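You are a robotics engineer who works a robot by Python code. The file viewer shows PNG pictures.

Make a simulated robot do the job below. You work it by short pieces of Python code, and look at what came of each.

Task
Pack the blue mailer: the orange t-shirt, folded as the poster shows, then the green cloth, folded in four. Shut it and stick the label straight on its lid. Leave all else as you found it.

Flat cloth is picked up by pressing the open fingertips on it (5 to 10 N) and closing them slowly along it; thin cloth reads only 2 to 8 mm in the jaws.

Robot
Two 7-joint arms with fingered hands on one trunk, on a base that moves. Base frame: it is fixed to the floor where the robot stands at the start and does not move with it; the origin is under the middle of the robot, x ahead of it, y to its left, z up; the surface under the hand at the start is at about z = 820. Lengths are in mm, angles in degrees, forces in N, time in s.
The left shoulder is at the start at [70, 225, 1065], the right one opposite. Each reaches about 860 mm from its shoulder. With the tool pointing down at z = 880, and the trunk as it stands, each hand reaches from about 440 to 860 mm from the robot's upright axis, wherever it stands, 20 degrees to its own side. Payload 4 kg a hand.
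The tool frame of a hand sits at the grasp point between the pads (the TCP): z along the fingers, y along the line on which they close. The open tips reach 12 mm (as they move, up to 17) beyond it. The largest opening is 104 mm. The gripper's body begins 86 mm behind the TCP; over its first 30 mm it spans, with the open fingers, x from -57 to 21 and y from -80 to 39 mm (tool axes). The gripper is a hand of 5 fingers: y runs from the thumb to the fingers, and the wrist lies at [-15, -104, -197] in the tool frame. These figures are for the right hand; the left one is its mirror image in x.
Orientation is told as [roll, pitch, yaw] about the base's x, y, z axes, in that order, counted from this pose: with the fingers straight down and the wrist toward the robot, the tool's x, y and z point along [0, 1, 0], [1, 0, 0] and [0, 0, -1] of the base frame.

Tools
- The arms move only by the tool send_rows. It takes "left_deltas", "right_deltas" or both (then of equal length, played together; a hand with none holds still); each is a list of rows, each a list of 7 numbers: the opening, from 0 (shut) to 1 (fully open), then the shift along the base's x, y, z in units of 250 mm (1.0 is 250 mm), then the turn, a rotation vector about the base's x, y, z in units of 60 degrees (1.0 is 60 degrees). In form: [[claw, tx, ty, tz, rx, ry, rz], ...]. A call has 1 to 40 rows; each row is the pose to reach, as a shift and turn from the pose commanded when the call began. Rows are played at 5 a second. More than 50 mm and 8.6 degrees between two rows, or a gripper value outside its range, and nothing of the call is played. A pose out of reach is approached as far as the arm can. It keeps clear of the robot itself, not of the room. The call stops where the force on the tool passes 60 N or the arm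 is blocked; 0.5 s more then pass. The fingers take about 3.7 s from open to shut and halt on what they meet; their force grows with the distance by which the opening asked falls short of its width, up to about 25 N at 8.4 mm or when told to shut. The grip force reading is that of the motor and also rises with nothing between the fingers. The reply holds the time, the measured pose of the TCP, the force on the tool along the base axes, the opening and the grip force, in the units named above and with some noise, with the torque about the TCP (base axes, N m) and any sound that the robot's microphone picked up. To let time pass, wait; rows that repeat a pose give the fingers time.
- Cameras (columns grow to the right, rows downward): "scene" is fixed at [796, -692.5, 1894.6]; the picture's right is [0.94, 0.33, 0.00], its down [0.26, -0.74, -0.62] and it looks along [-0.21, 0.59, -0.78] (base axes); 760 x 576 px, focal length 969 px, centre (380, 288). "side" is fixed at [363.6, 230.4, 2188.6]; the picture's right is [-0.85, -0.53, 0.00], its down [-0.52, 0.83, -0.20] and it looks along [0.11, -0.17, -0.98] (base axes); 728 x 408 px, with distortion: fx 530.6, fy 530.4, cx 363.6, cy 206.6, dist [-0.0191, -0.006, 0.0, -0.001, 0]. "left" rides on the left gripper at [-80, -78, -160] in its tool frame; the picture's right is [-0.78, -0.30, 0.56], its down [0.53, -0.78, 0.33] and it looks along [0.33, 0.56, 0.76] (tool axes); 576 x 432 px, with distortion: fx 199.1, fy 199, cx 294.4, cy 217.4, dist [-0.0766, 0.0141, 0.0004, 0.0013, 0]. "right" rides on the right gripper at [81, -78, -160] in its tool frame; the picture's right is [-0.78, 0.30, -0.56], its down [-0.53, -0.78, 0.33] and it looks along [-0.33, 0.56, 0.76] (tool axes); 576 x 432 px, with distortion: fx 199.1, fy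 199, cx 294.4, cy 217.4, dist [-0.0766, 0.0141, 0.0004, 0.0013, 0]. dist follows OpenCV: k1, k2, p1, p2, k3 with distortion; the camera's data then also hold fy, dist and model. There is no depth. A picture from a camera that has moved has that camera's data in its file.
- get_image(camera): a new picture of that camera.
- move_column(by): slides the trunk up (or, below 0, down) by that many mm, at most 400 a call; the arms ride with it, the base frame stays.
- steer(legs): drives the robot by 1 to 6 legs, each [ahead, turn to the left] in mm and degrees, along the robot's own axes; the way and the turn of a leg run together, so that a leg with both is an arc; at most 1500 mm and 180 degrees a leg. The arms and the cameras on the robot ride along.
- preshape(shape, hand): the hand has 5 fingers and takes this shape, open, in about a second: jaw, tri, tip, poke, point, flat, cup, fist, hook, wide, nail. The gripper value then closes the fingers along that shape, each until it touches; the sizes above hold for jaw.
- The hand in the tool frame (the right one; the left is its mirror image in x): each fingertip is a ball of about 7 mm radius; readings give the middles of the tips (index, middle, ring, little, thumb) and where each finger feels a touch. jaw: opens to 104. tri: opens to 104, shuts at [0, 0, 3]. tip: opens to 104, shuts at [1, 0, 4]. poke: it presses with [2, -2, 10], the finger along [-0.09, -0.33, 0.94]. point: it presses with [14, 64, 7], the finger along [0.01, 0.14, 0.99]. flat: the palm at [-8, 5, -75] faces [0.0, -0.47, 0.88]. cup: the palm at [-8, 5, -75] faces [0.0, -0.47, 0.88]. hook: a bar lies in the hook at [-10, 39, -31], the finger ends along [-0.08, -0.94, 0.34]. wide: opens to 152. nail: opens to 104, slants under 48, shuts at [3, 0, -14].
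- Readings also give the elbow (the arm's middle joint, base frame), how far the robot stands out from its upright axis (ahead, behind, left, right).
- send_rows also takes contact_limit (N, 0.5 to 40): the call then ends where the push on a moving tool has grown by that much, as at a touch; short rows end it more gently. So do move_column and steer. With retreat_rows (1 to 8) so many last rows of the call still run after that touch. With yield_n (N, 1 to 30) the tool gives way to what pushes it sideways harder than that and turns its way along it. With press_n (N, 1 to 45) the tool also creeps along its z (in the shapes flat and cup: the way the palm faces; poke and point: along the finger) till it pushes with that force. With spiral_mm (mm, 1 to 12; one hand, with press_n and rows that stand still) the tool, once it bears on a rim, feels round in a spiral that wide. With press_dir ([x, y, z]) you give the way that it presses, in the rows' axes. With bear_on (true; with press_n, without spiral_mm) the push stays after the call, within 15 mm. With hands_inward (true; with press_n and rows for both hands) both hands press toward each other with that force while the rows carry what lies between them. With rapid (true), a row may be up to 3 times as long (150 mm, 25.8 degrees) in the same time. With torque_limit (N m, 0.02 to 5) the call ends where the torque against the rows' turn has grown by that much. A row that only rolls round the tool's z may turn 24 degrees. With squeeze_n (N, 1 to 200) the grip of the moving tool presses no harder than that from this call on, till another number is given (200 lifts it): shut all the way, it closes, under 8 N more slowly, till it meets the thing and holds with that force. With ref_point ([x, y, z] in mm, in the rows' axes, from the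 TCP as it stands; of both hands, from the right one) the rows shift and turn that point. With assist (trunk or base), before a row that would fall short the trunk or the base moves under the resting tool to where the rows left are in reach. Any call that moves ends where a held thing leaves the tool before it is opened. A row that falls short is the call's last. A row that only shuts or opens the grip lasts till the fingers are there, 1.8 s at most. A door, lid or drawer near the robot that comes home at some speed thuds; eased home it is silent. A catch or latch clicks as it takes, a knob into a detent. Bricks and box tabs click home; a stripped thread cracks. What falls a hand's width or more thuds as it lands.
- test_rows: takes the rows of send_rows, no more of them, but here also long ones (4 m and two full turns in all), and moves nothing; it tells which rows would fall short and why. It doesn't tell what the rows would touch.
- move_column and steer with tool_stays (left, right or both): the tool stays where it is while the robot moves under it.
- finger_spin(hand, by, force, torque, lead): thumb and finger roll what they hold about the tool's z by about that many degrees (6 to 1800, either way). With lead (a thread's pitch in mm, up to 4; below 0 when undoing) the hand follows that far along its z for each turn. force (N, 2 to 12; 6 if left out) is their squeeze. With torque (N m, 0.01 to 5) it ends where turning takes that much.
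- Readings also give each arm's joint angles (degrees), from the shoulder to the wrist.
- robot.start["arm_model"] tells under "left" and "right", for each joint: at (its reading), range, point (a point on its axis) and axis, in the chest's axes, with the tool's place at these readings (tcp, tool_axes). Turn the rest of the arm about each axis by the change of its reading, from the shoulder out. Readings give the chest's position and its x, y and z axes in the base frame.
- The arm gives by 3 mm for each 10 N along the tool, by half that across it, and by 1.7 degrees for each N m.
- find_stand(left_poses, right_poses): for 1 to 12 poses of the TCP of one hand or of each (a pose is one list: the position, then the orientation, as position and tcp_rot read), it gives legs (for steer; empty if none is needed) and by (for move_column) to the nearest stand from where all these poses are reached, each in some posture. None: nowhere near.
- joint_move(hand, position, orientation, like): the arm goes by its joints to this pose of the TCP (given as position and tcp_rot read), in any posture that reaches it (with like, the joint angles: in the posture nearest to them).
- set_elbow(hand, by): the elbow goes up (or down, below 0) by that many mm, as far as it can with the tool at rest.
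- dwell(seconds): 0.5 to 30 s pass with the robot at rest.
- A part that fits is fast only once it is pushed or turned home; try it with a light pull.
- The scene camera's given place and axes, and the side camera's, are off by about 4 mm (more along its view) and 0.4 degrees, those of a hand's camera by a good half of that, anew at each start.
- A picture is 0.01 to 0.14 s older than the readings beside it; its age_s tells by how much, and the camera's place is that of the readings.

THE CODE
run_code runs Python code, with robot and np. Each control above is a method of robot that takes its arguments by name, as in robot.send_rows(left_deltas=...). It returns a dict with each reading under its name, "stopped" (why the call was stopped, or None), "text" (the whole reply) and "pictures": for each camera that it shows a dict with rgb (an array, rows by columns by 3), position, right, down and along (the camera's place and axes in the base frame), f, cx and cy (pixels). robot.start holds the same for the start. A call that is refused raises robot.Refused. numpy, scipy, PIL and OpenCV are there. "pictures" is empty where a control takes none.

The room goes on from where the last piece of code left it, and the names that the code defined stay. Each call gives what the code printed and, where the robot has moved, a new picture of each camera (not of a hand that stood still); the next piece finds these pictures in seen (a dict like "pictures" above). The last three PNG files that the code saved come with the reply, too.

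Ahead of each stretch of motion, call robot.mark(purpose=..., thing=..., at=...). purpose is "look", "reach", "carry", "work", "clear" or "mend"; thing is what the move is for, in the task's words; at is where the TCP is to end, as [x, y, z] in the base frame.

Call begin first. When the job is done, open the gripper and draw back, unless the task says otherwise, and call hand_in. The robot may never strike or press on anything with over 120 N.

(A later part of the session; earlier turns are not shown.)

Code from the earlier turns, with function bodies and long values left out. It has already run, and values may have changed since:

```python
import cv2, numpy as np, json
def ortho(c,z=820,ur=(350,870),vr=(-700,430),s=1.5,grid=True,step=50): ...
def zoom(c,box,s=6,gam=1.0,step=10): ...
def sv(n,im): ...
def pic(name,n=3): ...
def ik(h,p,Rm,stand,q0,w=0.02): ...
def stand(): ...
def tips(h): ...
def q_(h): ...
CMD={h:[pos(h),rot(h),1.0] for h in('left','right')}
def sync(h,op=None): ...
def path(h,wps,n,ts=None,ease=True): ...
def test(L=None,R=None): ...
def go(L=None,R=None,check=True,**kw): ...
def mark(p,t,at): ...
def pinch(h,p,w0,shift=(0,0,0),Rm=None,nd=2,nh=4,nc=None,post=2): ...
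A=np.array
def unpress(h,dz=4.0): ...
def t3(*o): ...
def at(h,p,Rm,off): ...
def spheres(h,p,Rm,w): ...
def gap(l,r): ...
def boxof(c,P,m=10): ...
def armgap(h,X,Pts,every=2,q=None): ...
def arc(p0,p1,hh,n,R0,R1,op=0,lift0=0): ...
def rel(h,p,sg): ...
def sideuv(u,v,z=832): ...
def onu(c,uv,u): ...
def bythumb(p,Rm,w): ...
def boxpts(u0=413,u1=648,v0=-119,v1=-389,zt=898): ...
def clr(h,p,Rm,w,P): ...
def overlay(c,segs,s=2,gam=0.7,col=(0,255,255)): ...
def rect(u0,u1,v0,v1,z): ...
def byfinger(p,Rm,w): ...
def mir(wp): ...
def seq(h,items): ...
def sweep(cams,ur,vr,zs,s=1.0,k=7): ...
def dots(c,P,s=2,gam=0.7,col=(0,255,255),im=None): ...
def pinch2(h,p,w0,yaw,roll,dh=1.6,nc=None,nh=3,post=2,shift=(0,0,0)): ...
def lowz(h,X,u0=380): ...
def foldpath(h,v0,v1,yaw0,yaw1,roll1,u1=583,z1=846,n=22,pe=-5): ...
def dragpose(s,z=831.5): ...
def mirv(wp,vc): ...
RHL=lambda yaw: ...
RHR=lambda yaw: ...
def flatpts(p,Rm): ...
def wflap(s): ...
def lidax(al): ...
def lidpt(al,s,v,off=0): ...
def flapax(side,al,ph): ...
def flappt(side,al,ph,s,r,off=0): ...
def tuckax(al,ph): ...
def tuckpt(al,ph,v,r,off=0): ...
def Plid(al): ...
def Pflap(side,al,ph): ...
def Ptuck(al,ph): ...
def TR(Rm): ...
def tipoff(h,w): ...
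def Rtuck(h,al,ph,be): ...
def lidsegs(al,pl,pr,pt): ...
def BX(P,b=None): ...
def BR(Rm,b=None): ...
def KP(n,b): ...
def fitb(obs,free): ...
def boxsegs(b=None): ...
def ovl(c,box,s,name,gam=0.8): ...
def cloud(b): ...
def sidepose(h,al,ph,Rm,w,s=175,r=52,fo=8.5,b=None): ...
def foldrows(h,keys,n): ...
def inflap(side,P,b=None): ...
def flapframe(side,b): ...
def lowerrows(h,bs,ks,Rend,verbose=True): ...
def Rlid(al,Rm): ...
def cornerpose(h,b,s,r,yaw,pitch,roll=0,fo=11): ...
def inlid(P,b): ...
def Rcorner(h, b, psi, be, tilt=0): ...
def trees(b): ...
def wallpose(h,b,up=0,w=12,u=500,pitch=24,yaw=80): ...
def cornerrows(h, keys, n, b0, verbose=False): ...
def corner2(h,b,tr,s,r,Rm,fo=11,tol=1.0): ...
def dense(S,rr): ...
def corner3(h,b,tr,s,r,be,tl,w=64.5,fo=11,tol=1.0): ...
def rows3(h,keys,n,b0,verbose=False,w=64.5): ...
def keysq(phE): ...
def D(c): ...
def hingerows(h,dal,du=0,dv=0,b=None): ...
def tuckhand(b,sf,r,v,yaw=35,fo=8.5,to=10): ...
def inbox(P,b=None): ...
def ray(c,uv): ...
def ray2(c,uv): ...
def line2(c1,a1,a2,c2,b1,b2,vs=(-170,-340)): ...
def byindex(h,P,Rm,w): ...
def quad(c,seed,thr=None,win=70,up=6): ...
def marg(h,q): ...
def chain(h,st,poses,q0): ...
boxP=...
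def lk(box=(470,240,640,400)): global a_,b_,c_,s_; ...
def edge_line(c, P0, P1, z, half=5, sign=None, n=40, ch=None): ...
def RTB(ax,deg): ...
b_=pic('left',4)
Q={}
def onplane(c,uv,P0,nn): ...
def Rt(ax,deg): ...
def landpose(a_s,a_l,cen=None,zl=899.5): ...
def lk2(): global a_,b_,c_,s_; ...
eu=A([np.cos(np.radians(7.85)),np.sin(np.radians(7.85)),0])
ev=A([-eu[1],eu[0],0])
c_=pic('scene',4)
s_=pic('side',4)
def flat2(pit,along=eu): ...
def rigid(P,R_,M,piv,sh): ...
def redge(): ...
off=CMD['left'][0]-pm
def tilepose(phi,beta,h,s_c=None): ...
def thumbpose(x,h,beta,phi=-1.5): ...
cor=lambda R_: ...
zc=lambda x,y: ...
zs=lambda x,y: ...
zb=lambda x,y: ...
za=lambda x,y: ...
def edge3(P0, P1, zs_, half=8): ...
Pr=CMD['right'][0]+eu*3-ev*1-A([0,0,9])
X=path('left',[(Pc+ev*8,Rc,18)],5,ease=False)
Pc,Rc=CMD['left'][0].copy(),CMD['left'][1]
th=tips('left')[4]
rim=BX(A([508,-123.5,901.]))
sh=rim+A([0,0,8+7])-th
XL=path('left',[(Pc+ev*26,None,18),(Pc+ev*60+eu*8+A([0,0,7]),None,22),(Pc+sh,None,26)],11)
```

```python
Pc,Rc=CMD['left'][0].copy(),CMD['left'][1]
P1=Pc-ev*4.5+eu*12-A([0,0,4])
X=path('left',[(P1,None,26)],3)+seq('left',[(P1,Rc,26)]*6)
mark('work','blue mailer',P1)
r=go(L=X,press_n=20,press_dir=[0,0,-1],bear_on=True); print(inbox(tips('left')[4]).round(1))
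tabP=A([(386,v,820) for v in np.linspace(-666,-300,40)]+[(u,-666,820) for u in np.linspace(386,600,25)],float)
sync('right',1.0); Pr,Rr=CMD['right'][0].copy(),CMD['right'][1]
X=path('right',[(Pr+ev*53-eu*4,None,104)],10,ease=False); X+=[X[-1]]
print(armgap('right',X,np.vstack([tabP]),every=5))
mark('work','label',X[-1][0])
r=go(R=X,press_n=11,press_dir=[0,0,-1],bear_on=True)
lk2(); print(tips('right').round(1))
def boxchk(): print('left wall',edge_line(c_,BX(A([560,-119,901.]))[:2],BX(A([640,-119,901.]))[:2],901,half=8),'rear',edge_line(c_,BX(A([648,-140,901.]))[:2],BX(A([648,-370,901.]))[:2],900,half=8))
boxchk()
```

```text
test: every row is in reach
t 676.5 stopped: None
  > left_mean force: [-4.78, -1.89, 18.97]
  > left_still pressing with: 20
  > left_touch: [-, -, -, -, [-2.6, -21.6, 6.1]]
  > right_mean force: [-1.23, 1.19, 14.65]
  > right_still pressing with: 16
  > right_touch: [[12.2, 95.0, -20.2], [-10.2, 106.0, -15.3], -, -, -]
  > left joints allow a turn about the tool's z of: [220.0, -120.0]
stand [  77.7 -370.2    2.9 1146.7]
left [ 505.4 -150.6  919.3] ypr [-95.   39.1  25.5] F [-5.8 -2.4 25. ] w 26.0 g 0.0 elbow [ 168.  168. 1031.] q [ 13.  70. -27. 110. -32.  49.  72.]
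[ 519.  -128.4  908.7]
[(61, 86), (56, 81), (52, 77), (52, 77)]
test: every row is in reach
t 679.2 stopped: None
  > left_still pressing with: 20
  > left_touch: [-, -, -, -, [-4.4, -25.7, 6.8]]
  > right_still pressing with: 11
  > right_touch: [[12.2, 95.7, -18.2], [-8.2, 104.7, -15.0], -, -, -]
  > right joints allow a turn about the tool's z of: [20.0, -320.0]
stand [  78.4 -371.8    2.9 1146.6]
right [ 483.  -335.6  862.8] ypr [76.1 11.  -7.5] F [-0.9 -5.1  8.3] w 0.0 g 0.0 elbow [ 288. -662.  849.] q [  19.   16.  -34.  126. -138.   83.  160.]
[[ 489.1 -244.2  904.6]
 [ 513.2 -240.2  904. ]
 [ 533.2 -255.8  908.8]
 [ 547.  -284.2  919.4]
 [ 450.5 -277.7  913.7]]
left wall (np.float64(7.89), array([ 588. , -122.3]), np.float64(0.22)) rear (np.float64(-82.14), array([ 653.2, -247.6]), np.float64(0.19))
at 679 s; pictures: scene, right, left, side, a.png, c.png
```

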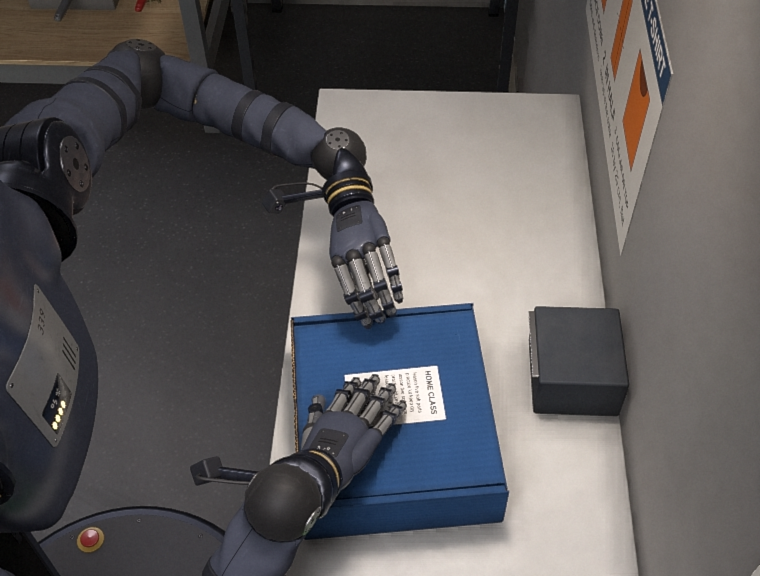

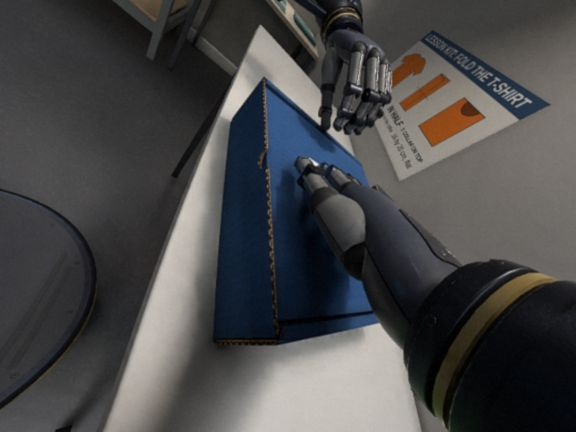

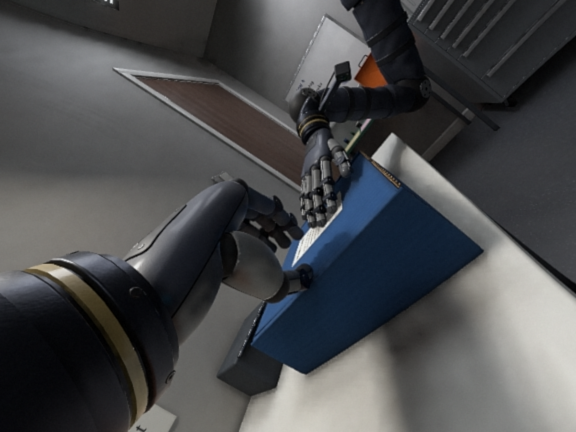

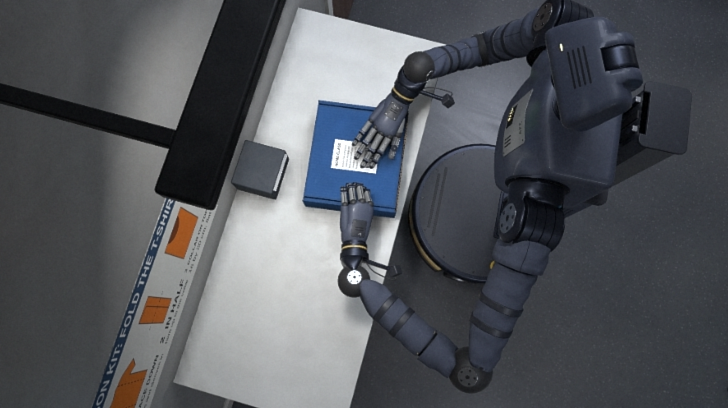

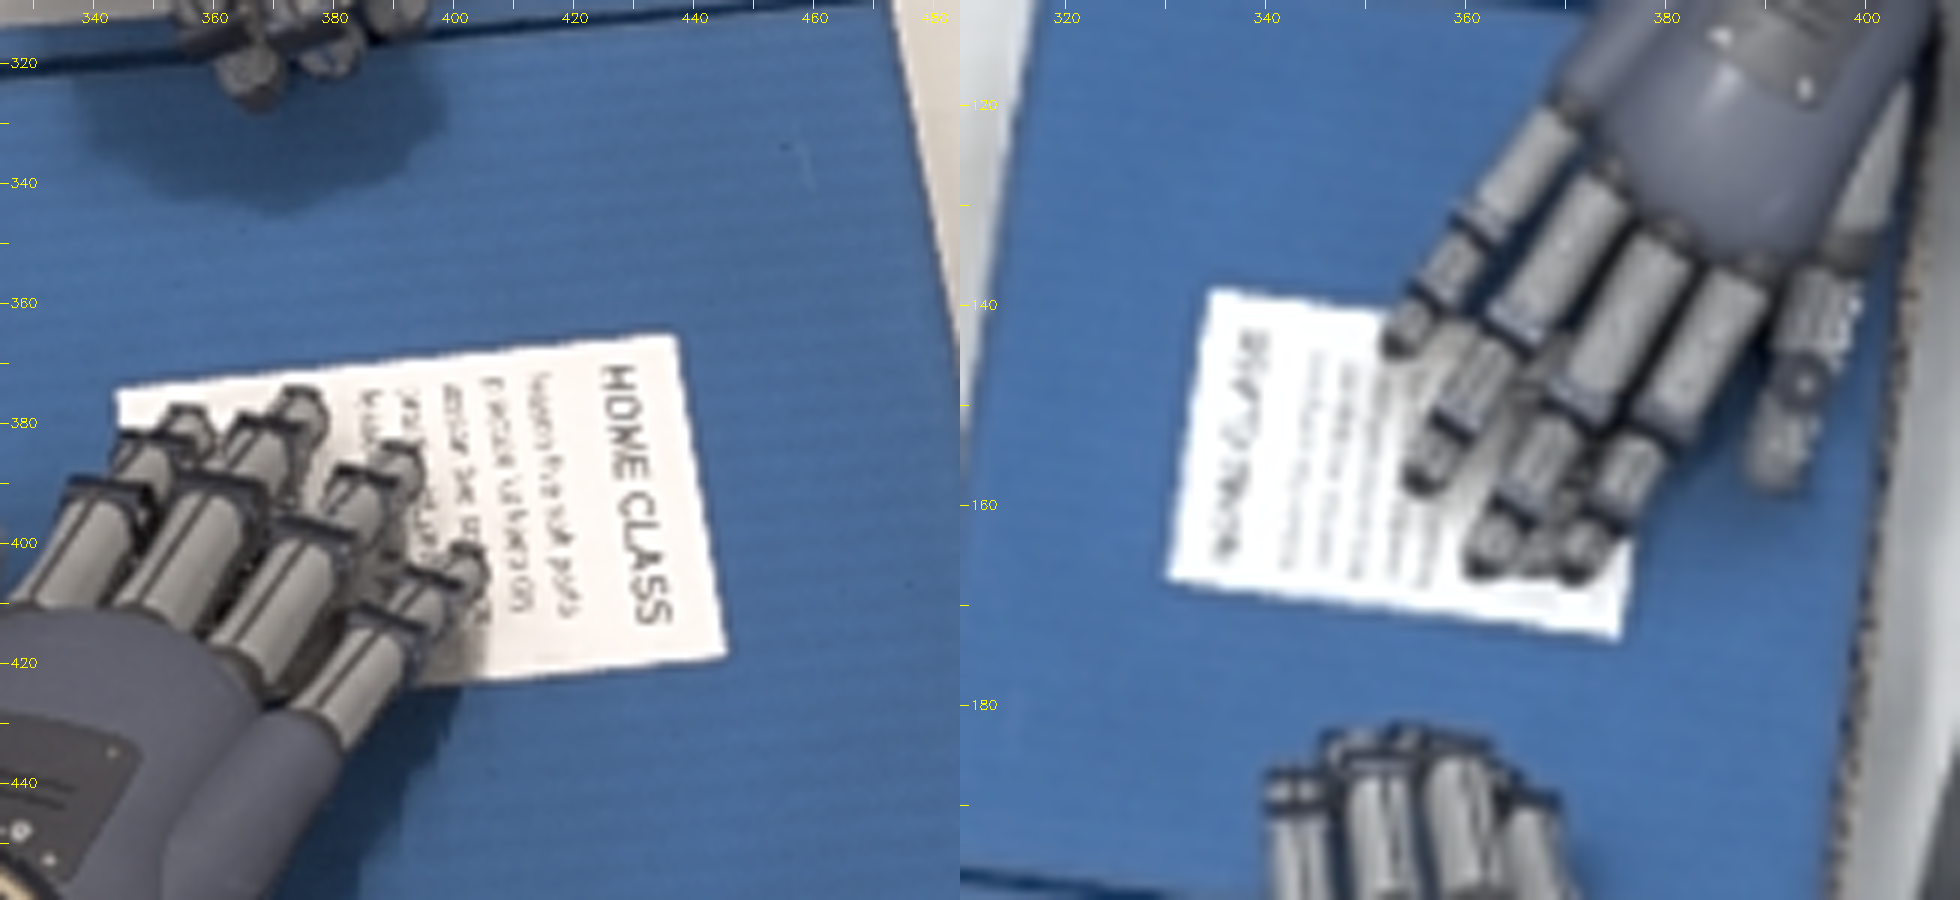

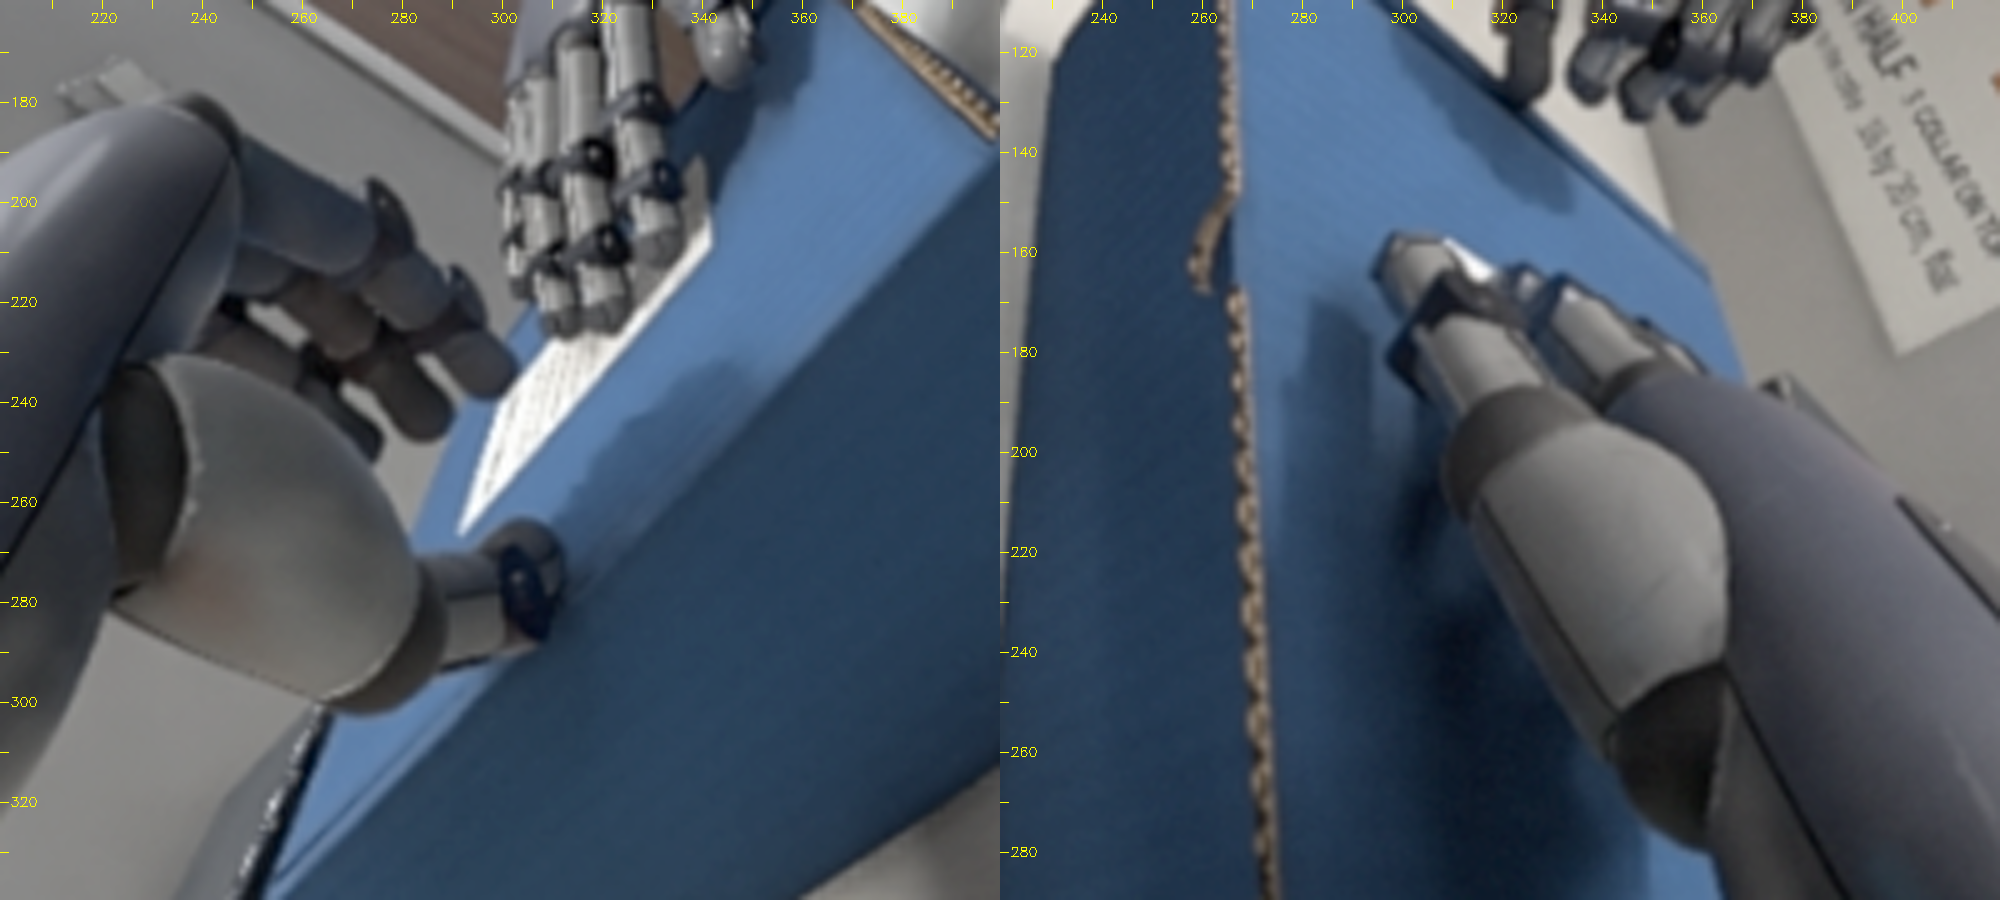

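```python
Q['FR']=t3((c_,zc(728,654)),(s_,zs(1210,289))); Q['FL']=t3((c_,zc(676,334)),(s_,zs(1166,580)),(b_,zb(459,537))); Q['NL']=t3((c_,zc(116,389)),(s_,zs(1621,639)))
O=Q['NL']-ev*76.5
lab=lambda P:((A(P)-O)@A([eu,ev,[0,0,1]]).T).round(1)
print(lab([Q['FR'],Q['FL'],Q['NL']])); tp=tips('right'); print(lab(tp))
sync('right',1.0); Pr,Rr=CMD['right'][0].copy(),CMD['right'][1]
i0=lab(tp[0])
def at_sx(s,x): return Pr+eu*(s-i0[0])+ev*(x-i0[1])
wps=[(48,65),(48,11),(79,11),(79,67)]
def polyline(P0,Ps,step):
    out=[];a=P0
    for b in Ps:
        n=max(1,int(np.ceil(np.linalg.norm(b-a)/step))); out+=[a+(b-a)*(k+1)/n for k in range(n)]; a=b
    return out
PP=polyline(Pr,[at_sx(*w) for w in wps],5.6); PP+=[PP[-1]]
X=seq('right',[(p_,Rr,104) for p_ in PP]); print(len(X))
print(armgap('right',X,tabP,every=5))
q=q_('right')
for p_,R_,_ in X[::6]+[X[-1]]:
    q,e,pts=ik('right',p_,R_,stand(),q); print(q.round(),pts[3].round())
test(R=X)
```

```text
[ 601.6 -290.5  900.2] [0.5, 0.5]
[ 590.4 -214.7  900.5] [0.7, 1.3, 1.4]
[ 476.3 -230.1  896. ] [0.4, 0.4]
[[115.9  -0.5   4.3]
 [115.1  76.2   4.5]
 [ -0.   76.5   0. ]]
[[ 10.8  60.8   8.6]
 [ 35.2  61.5   8.1]
 [ 52.8  43.2  12.9]
 [ 62.6  13.2  23.5]
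 [-32.1  32.9  17.7]]
34
[(49, 83), (39, 107), (41, 115), (46, 118), (40, 138), (35, 146), (31, 142), (30, 141)]
[  20.   15.  -34.  125. -138.   83.  159.] [ 289. -662.  850.]
[  24.   13.  -34.  119. -137.   81.  157.] [ 308. -651.  857.]
[  22.   17.  -30.  120. -132.   81.  154.] [ 302. -675.  859.]
[  23.   19.  -27.  119. -129.   81.  152.] [ 303. -687.  864.]
[  26.   17.  -28.  114. -129.   81.  151.] [ 318. -673.  868.]
[  27.   13.  -32.  113. -134.   80.  154.] [ 325. -649.  866.]
[  27.   12.  -33.  113. -135.   80.  154.] [ 326. -641.  865.]
test: every row is in reach
at 679 s; pictures: scene, side
```

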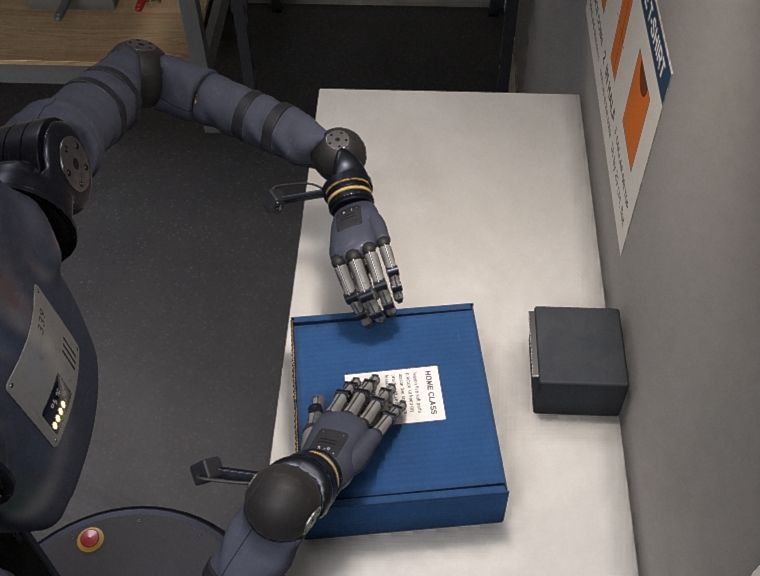

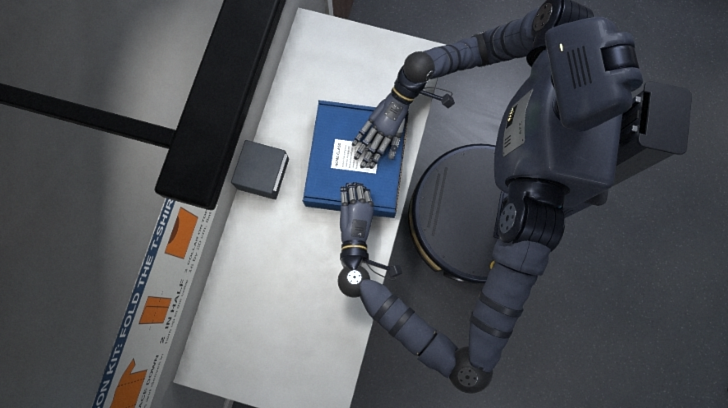

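```python
wps=[(49,62),(49,7),(81,7),(81,66)]
PP=polyline(Pr,[at_sx(*w) for w in wps],5.6); PP+=[PP[-1]]*2
X=seq('right',[(p_,Rr,104) for p_ in PP]); print(len(X))
mark('work','label',PP[-1])
r=go(R=X,press_n=11,press_dir=[0,0,-1],bear_on=True)
lk2(); print(lab(tips('right'))); boxchk()
```

```text
36
test: every row is in reach
t 686.9 stopped: None
  > left_mean force: [-2.12, -4.63, 18.85]
  > left_still pressing with: 20
  > left_touch: [-, -, -, -, [-3.5, -24.3, 8.2]]
  > right_mean force: [0.58, -4.55, 10.79]
  > right_still pressing with: 11
  > right_touch: [[12.6, 95.4, -19.2], [-8.7, 105.4, -15.2], -, -, -]
  > right joints allow a turn about the tool's z of: [20.0, -360.0]
stand [  78.1 -371.4    2.9 1146.7]
right [ 552.3 -320.6  863.7] ypr [76.1 11.2 -7.6] F [-1.6 -4.9 10.9] w 96.0 g 0.1 elbow [ 330. -638.  865.] q [  27.   12.  -33.  112. -135.   80.  154.]
[[ 82.8  64.9   9.4]
 [105.5  68.    8.2]
 [123.5  48.5  14.1]
 [133.2  18.4  24.7]
 [ 38.6  38.1  18.7]]
left wall (np.float64(7.9), array([ 588. , -122.3]), np.float64(0.25)) rear (np.float64(-82.16), array([ 654.6, -247.4]), np.float64(0.17))
at 687 s; pictures: scene, right, side, a.png, c.png
```

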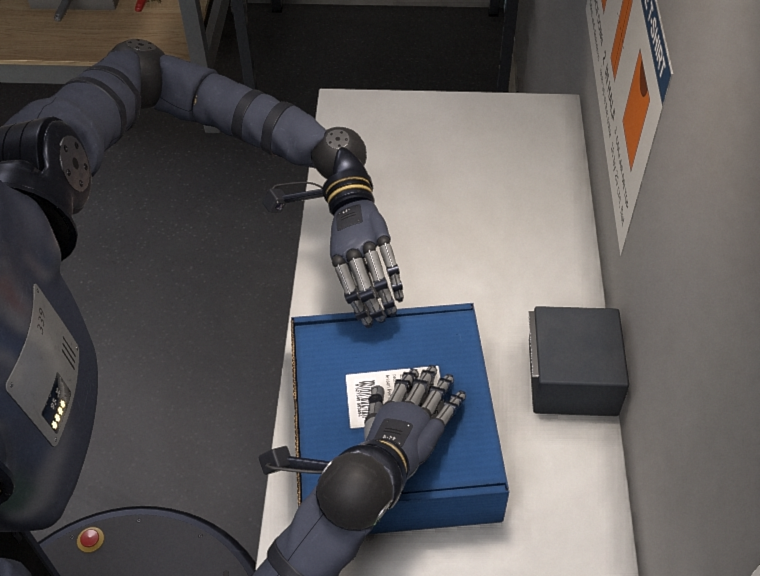

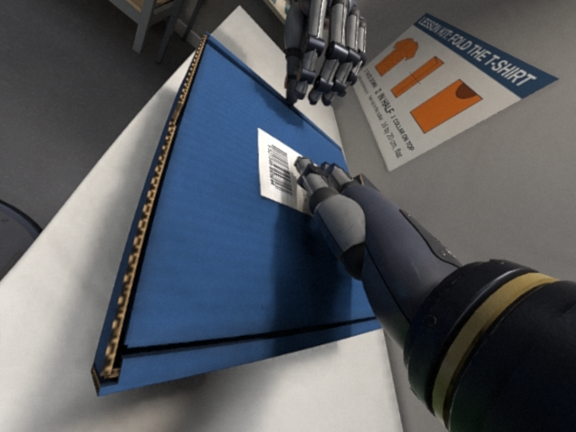

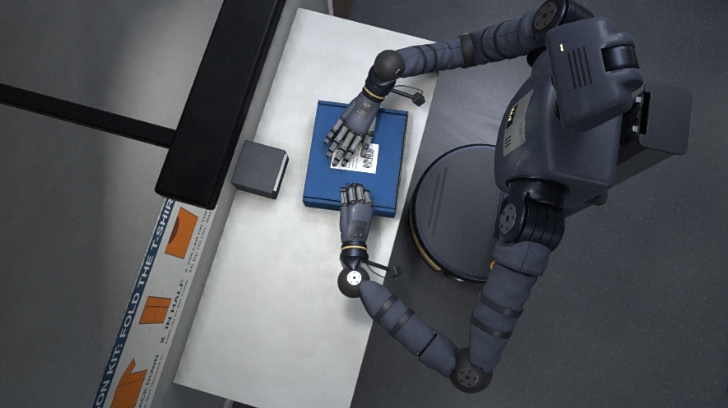

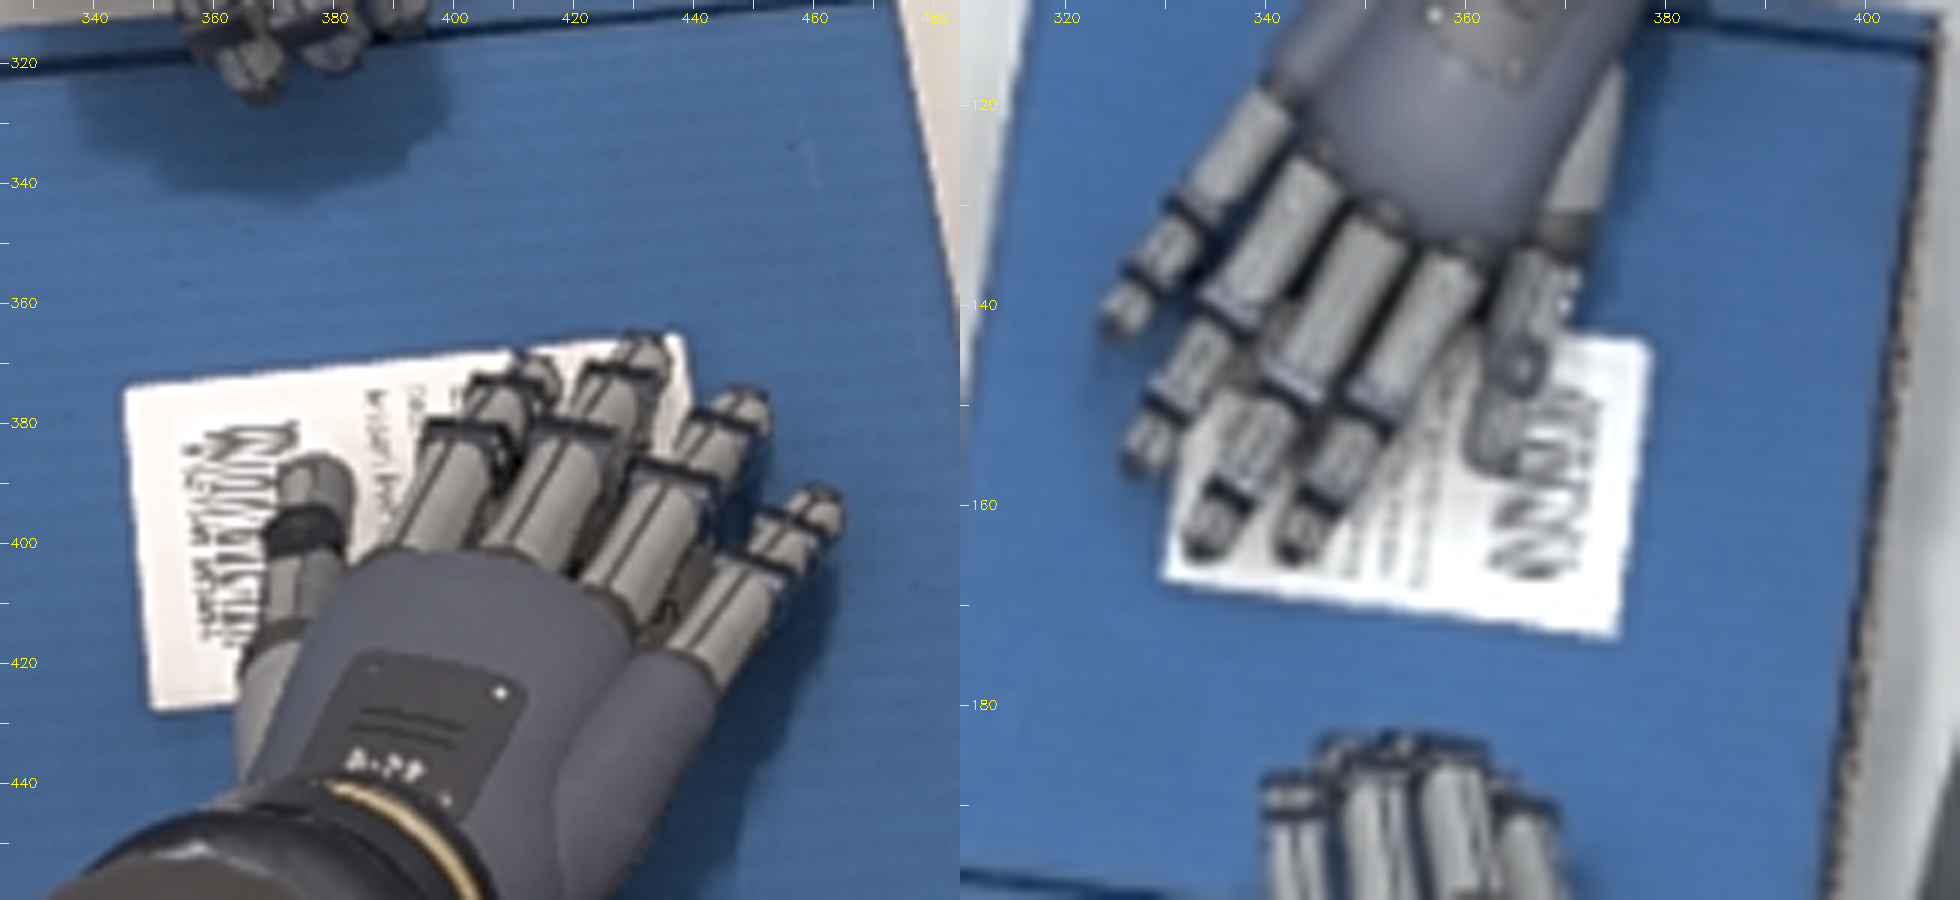

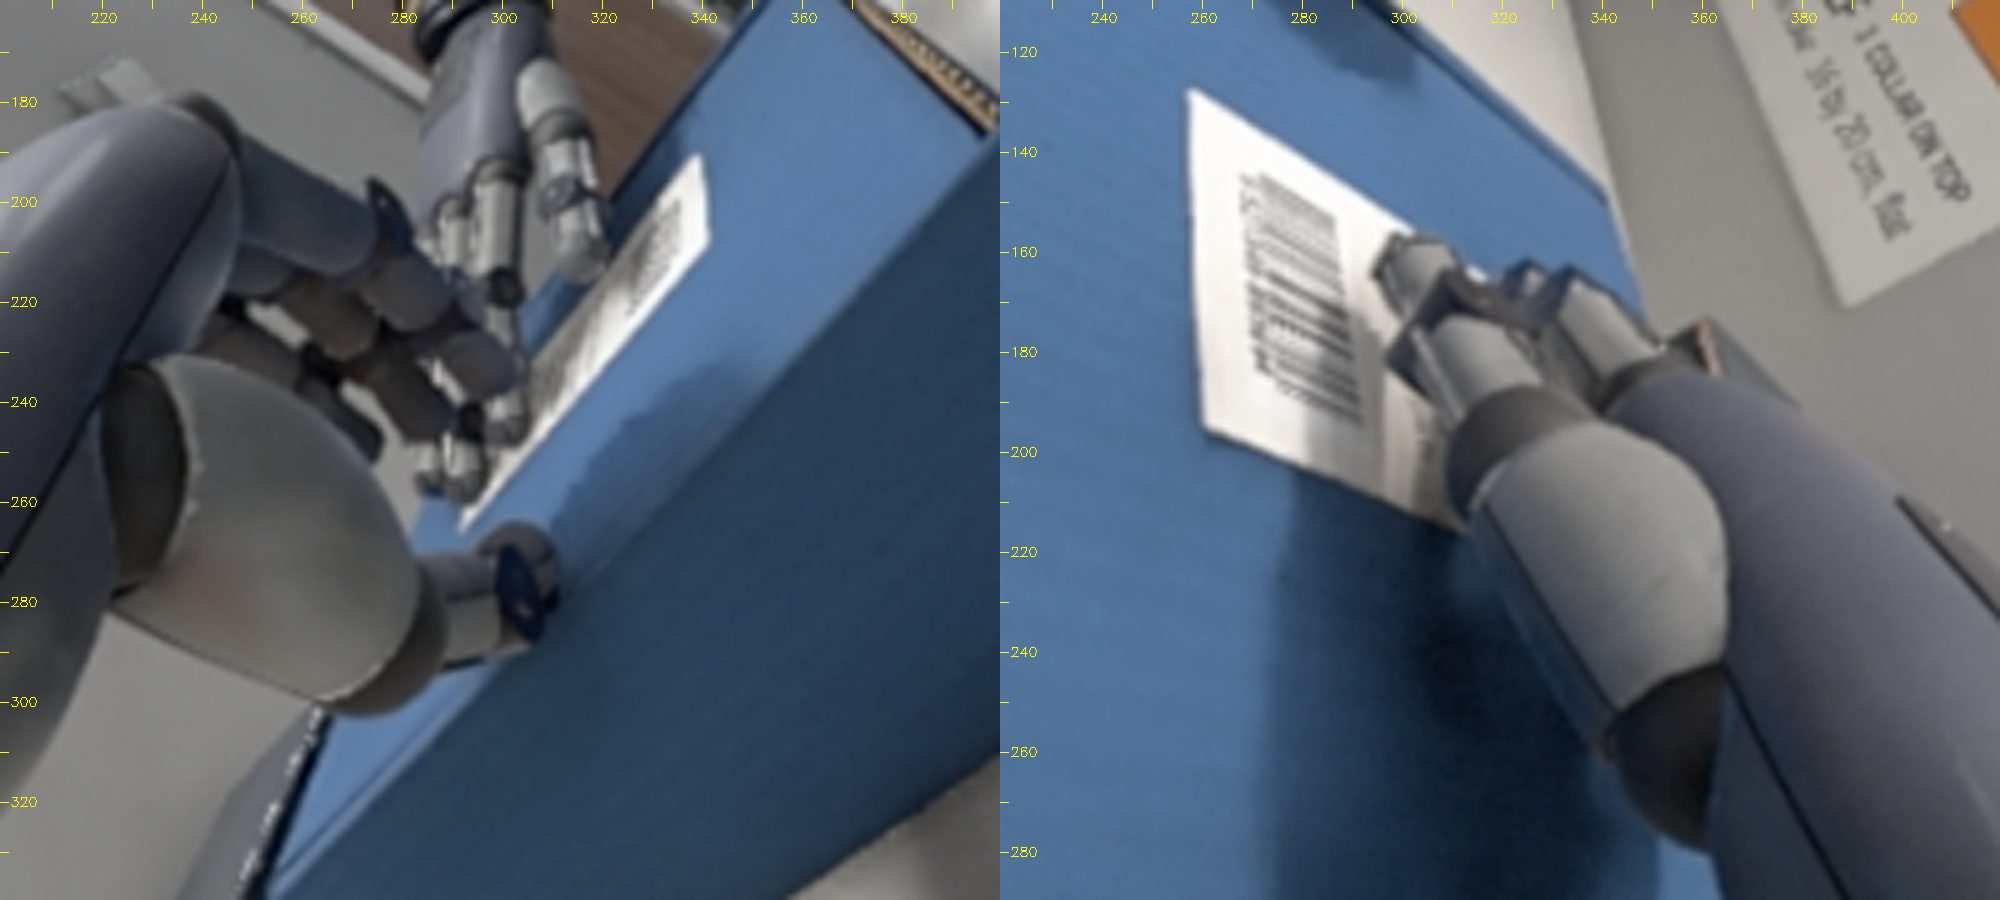

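```python
sync('right',1.0); sync('left',26/104)
Pr=CMD['right'][0].copy(); Pl=CMD['left'][0].copy()
XR=path('right',[(Pr+A([0,0,22]),None,104),(Pr+A([-22,-50,100]),None,104)],15)
XL=path('left',[(Pl+A([0,0,26]),None,30),(Pl+A([-12,60,100]),None,104)],15)
print([clr('left',p_,R_,w*104,boxP)[0] for p_,R_,w in XL], armgap('right',XR,tabP,every=5))
mark('clear','blue mailer',XR[-1][0])
r=go(XL,XR)
c_=pic('scene',5); s_=pic('side',5); b_=pic('left',4); a_=pic('right',4)
sv('a.png',np.hstack([ortho(s_,898,(370,850),(-460,-60),2.2),ortho(c_,898,(370,850),(-460,-60),2.2)]))
sv('c.png',np.hstack([zoom(b_,(230,130,480,380),4,0.7),zoom(a_,(130,100,380,350),4,0.7)]))
```

```text
[4, 10, 17, 24, 30, 36, 43, 51, 60, 69, 78, 88, 96, 103, 109] [(29, 145), (25, 159), (30, 171), (34, 176)]
test: every row is in reach
t 691.2 stopped: None
  > left joints allow a turn about the tool's z of: [210.0, -70.0]
  > right joints allow a turn about the tool's z of: [30.0, -360.0]
stand [  81.6 -368.9    2.9 1146.6]
left [ 496.8  -89.3 1012.4] ypr [-94.5  39.2  24.9] F [-1.  -1.6 -0.2] w 103.6 g 0.2 elbow [ 144.  190. 1131.] q [  8.  88. -17. 110. -13.  56.  69.]
right [ 530.9 -369.6  953.7] ypr [76.4  8.3 -7.2] F [-0.6  0.5 -1.1] w 0.0 g 0.0 elbow [ 369. -653.  895.] q [  36.   14.  -26.  123. -126.   98.  163.]
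at 691 s; pictures: scene, right, left, side, a.png, c.png
```

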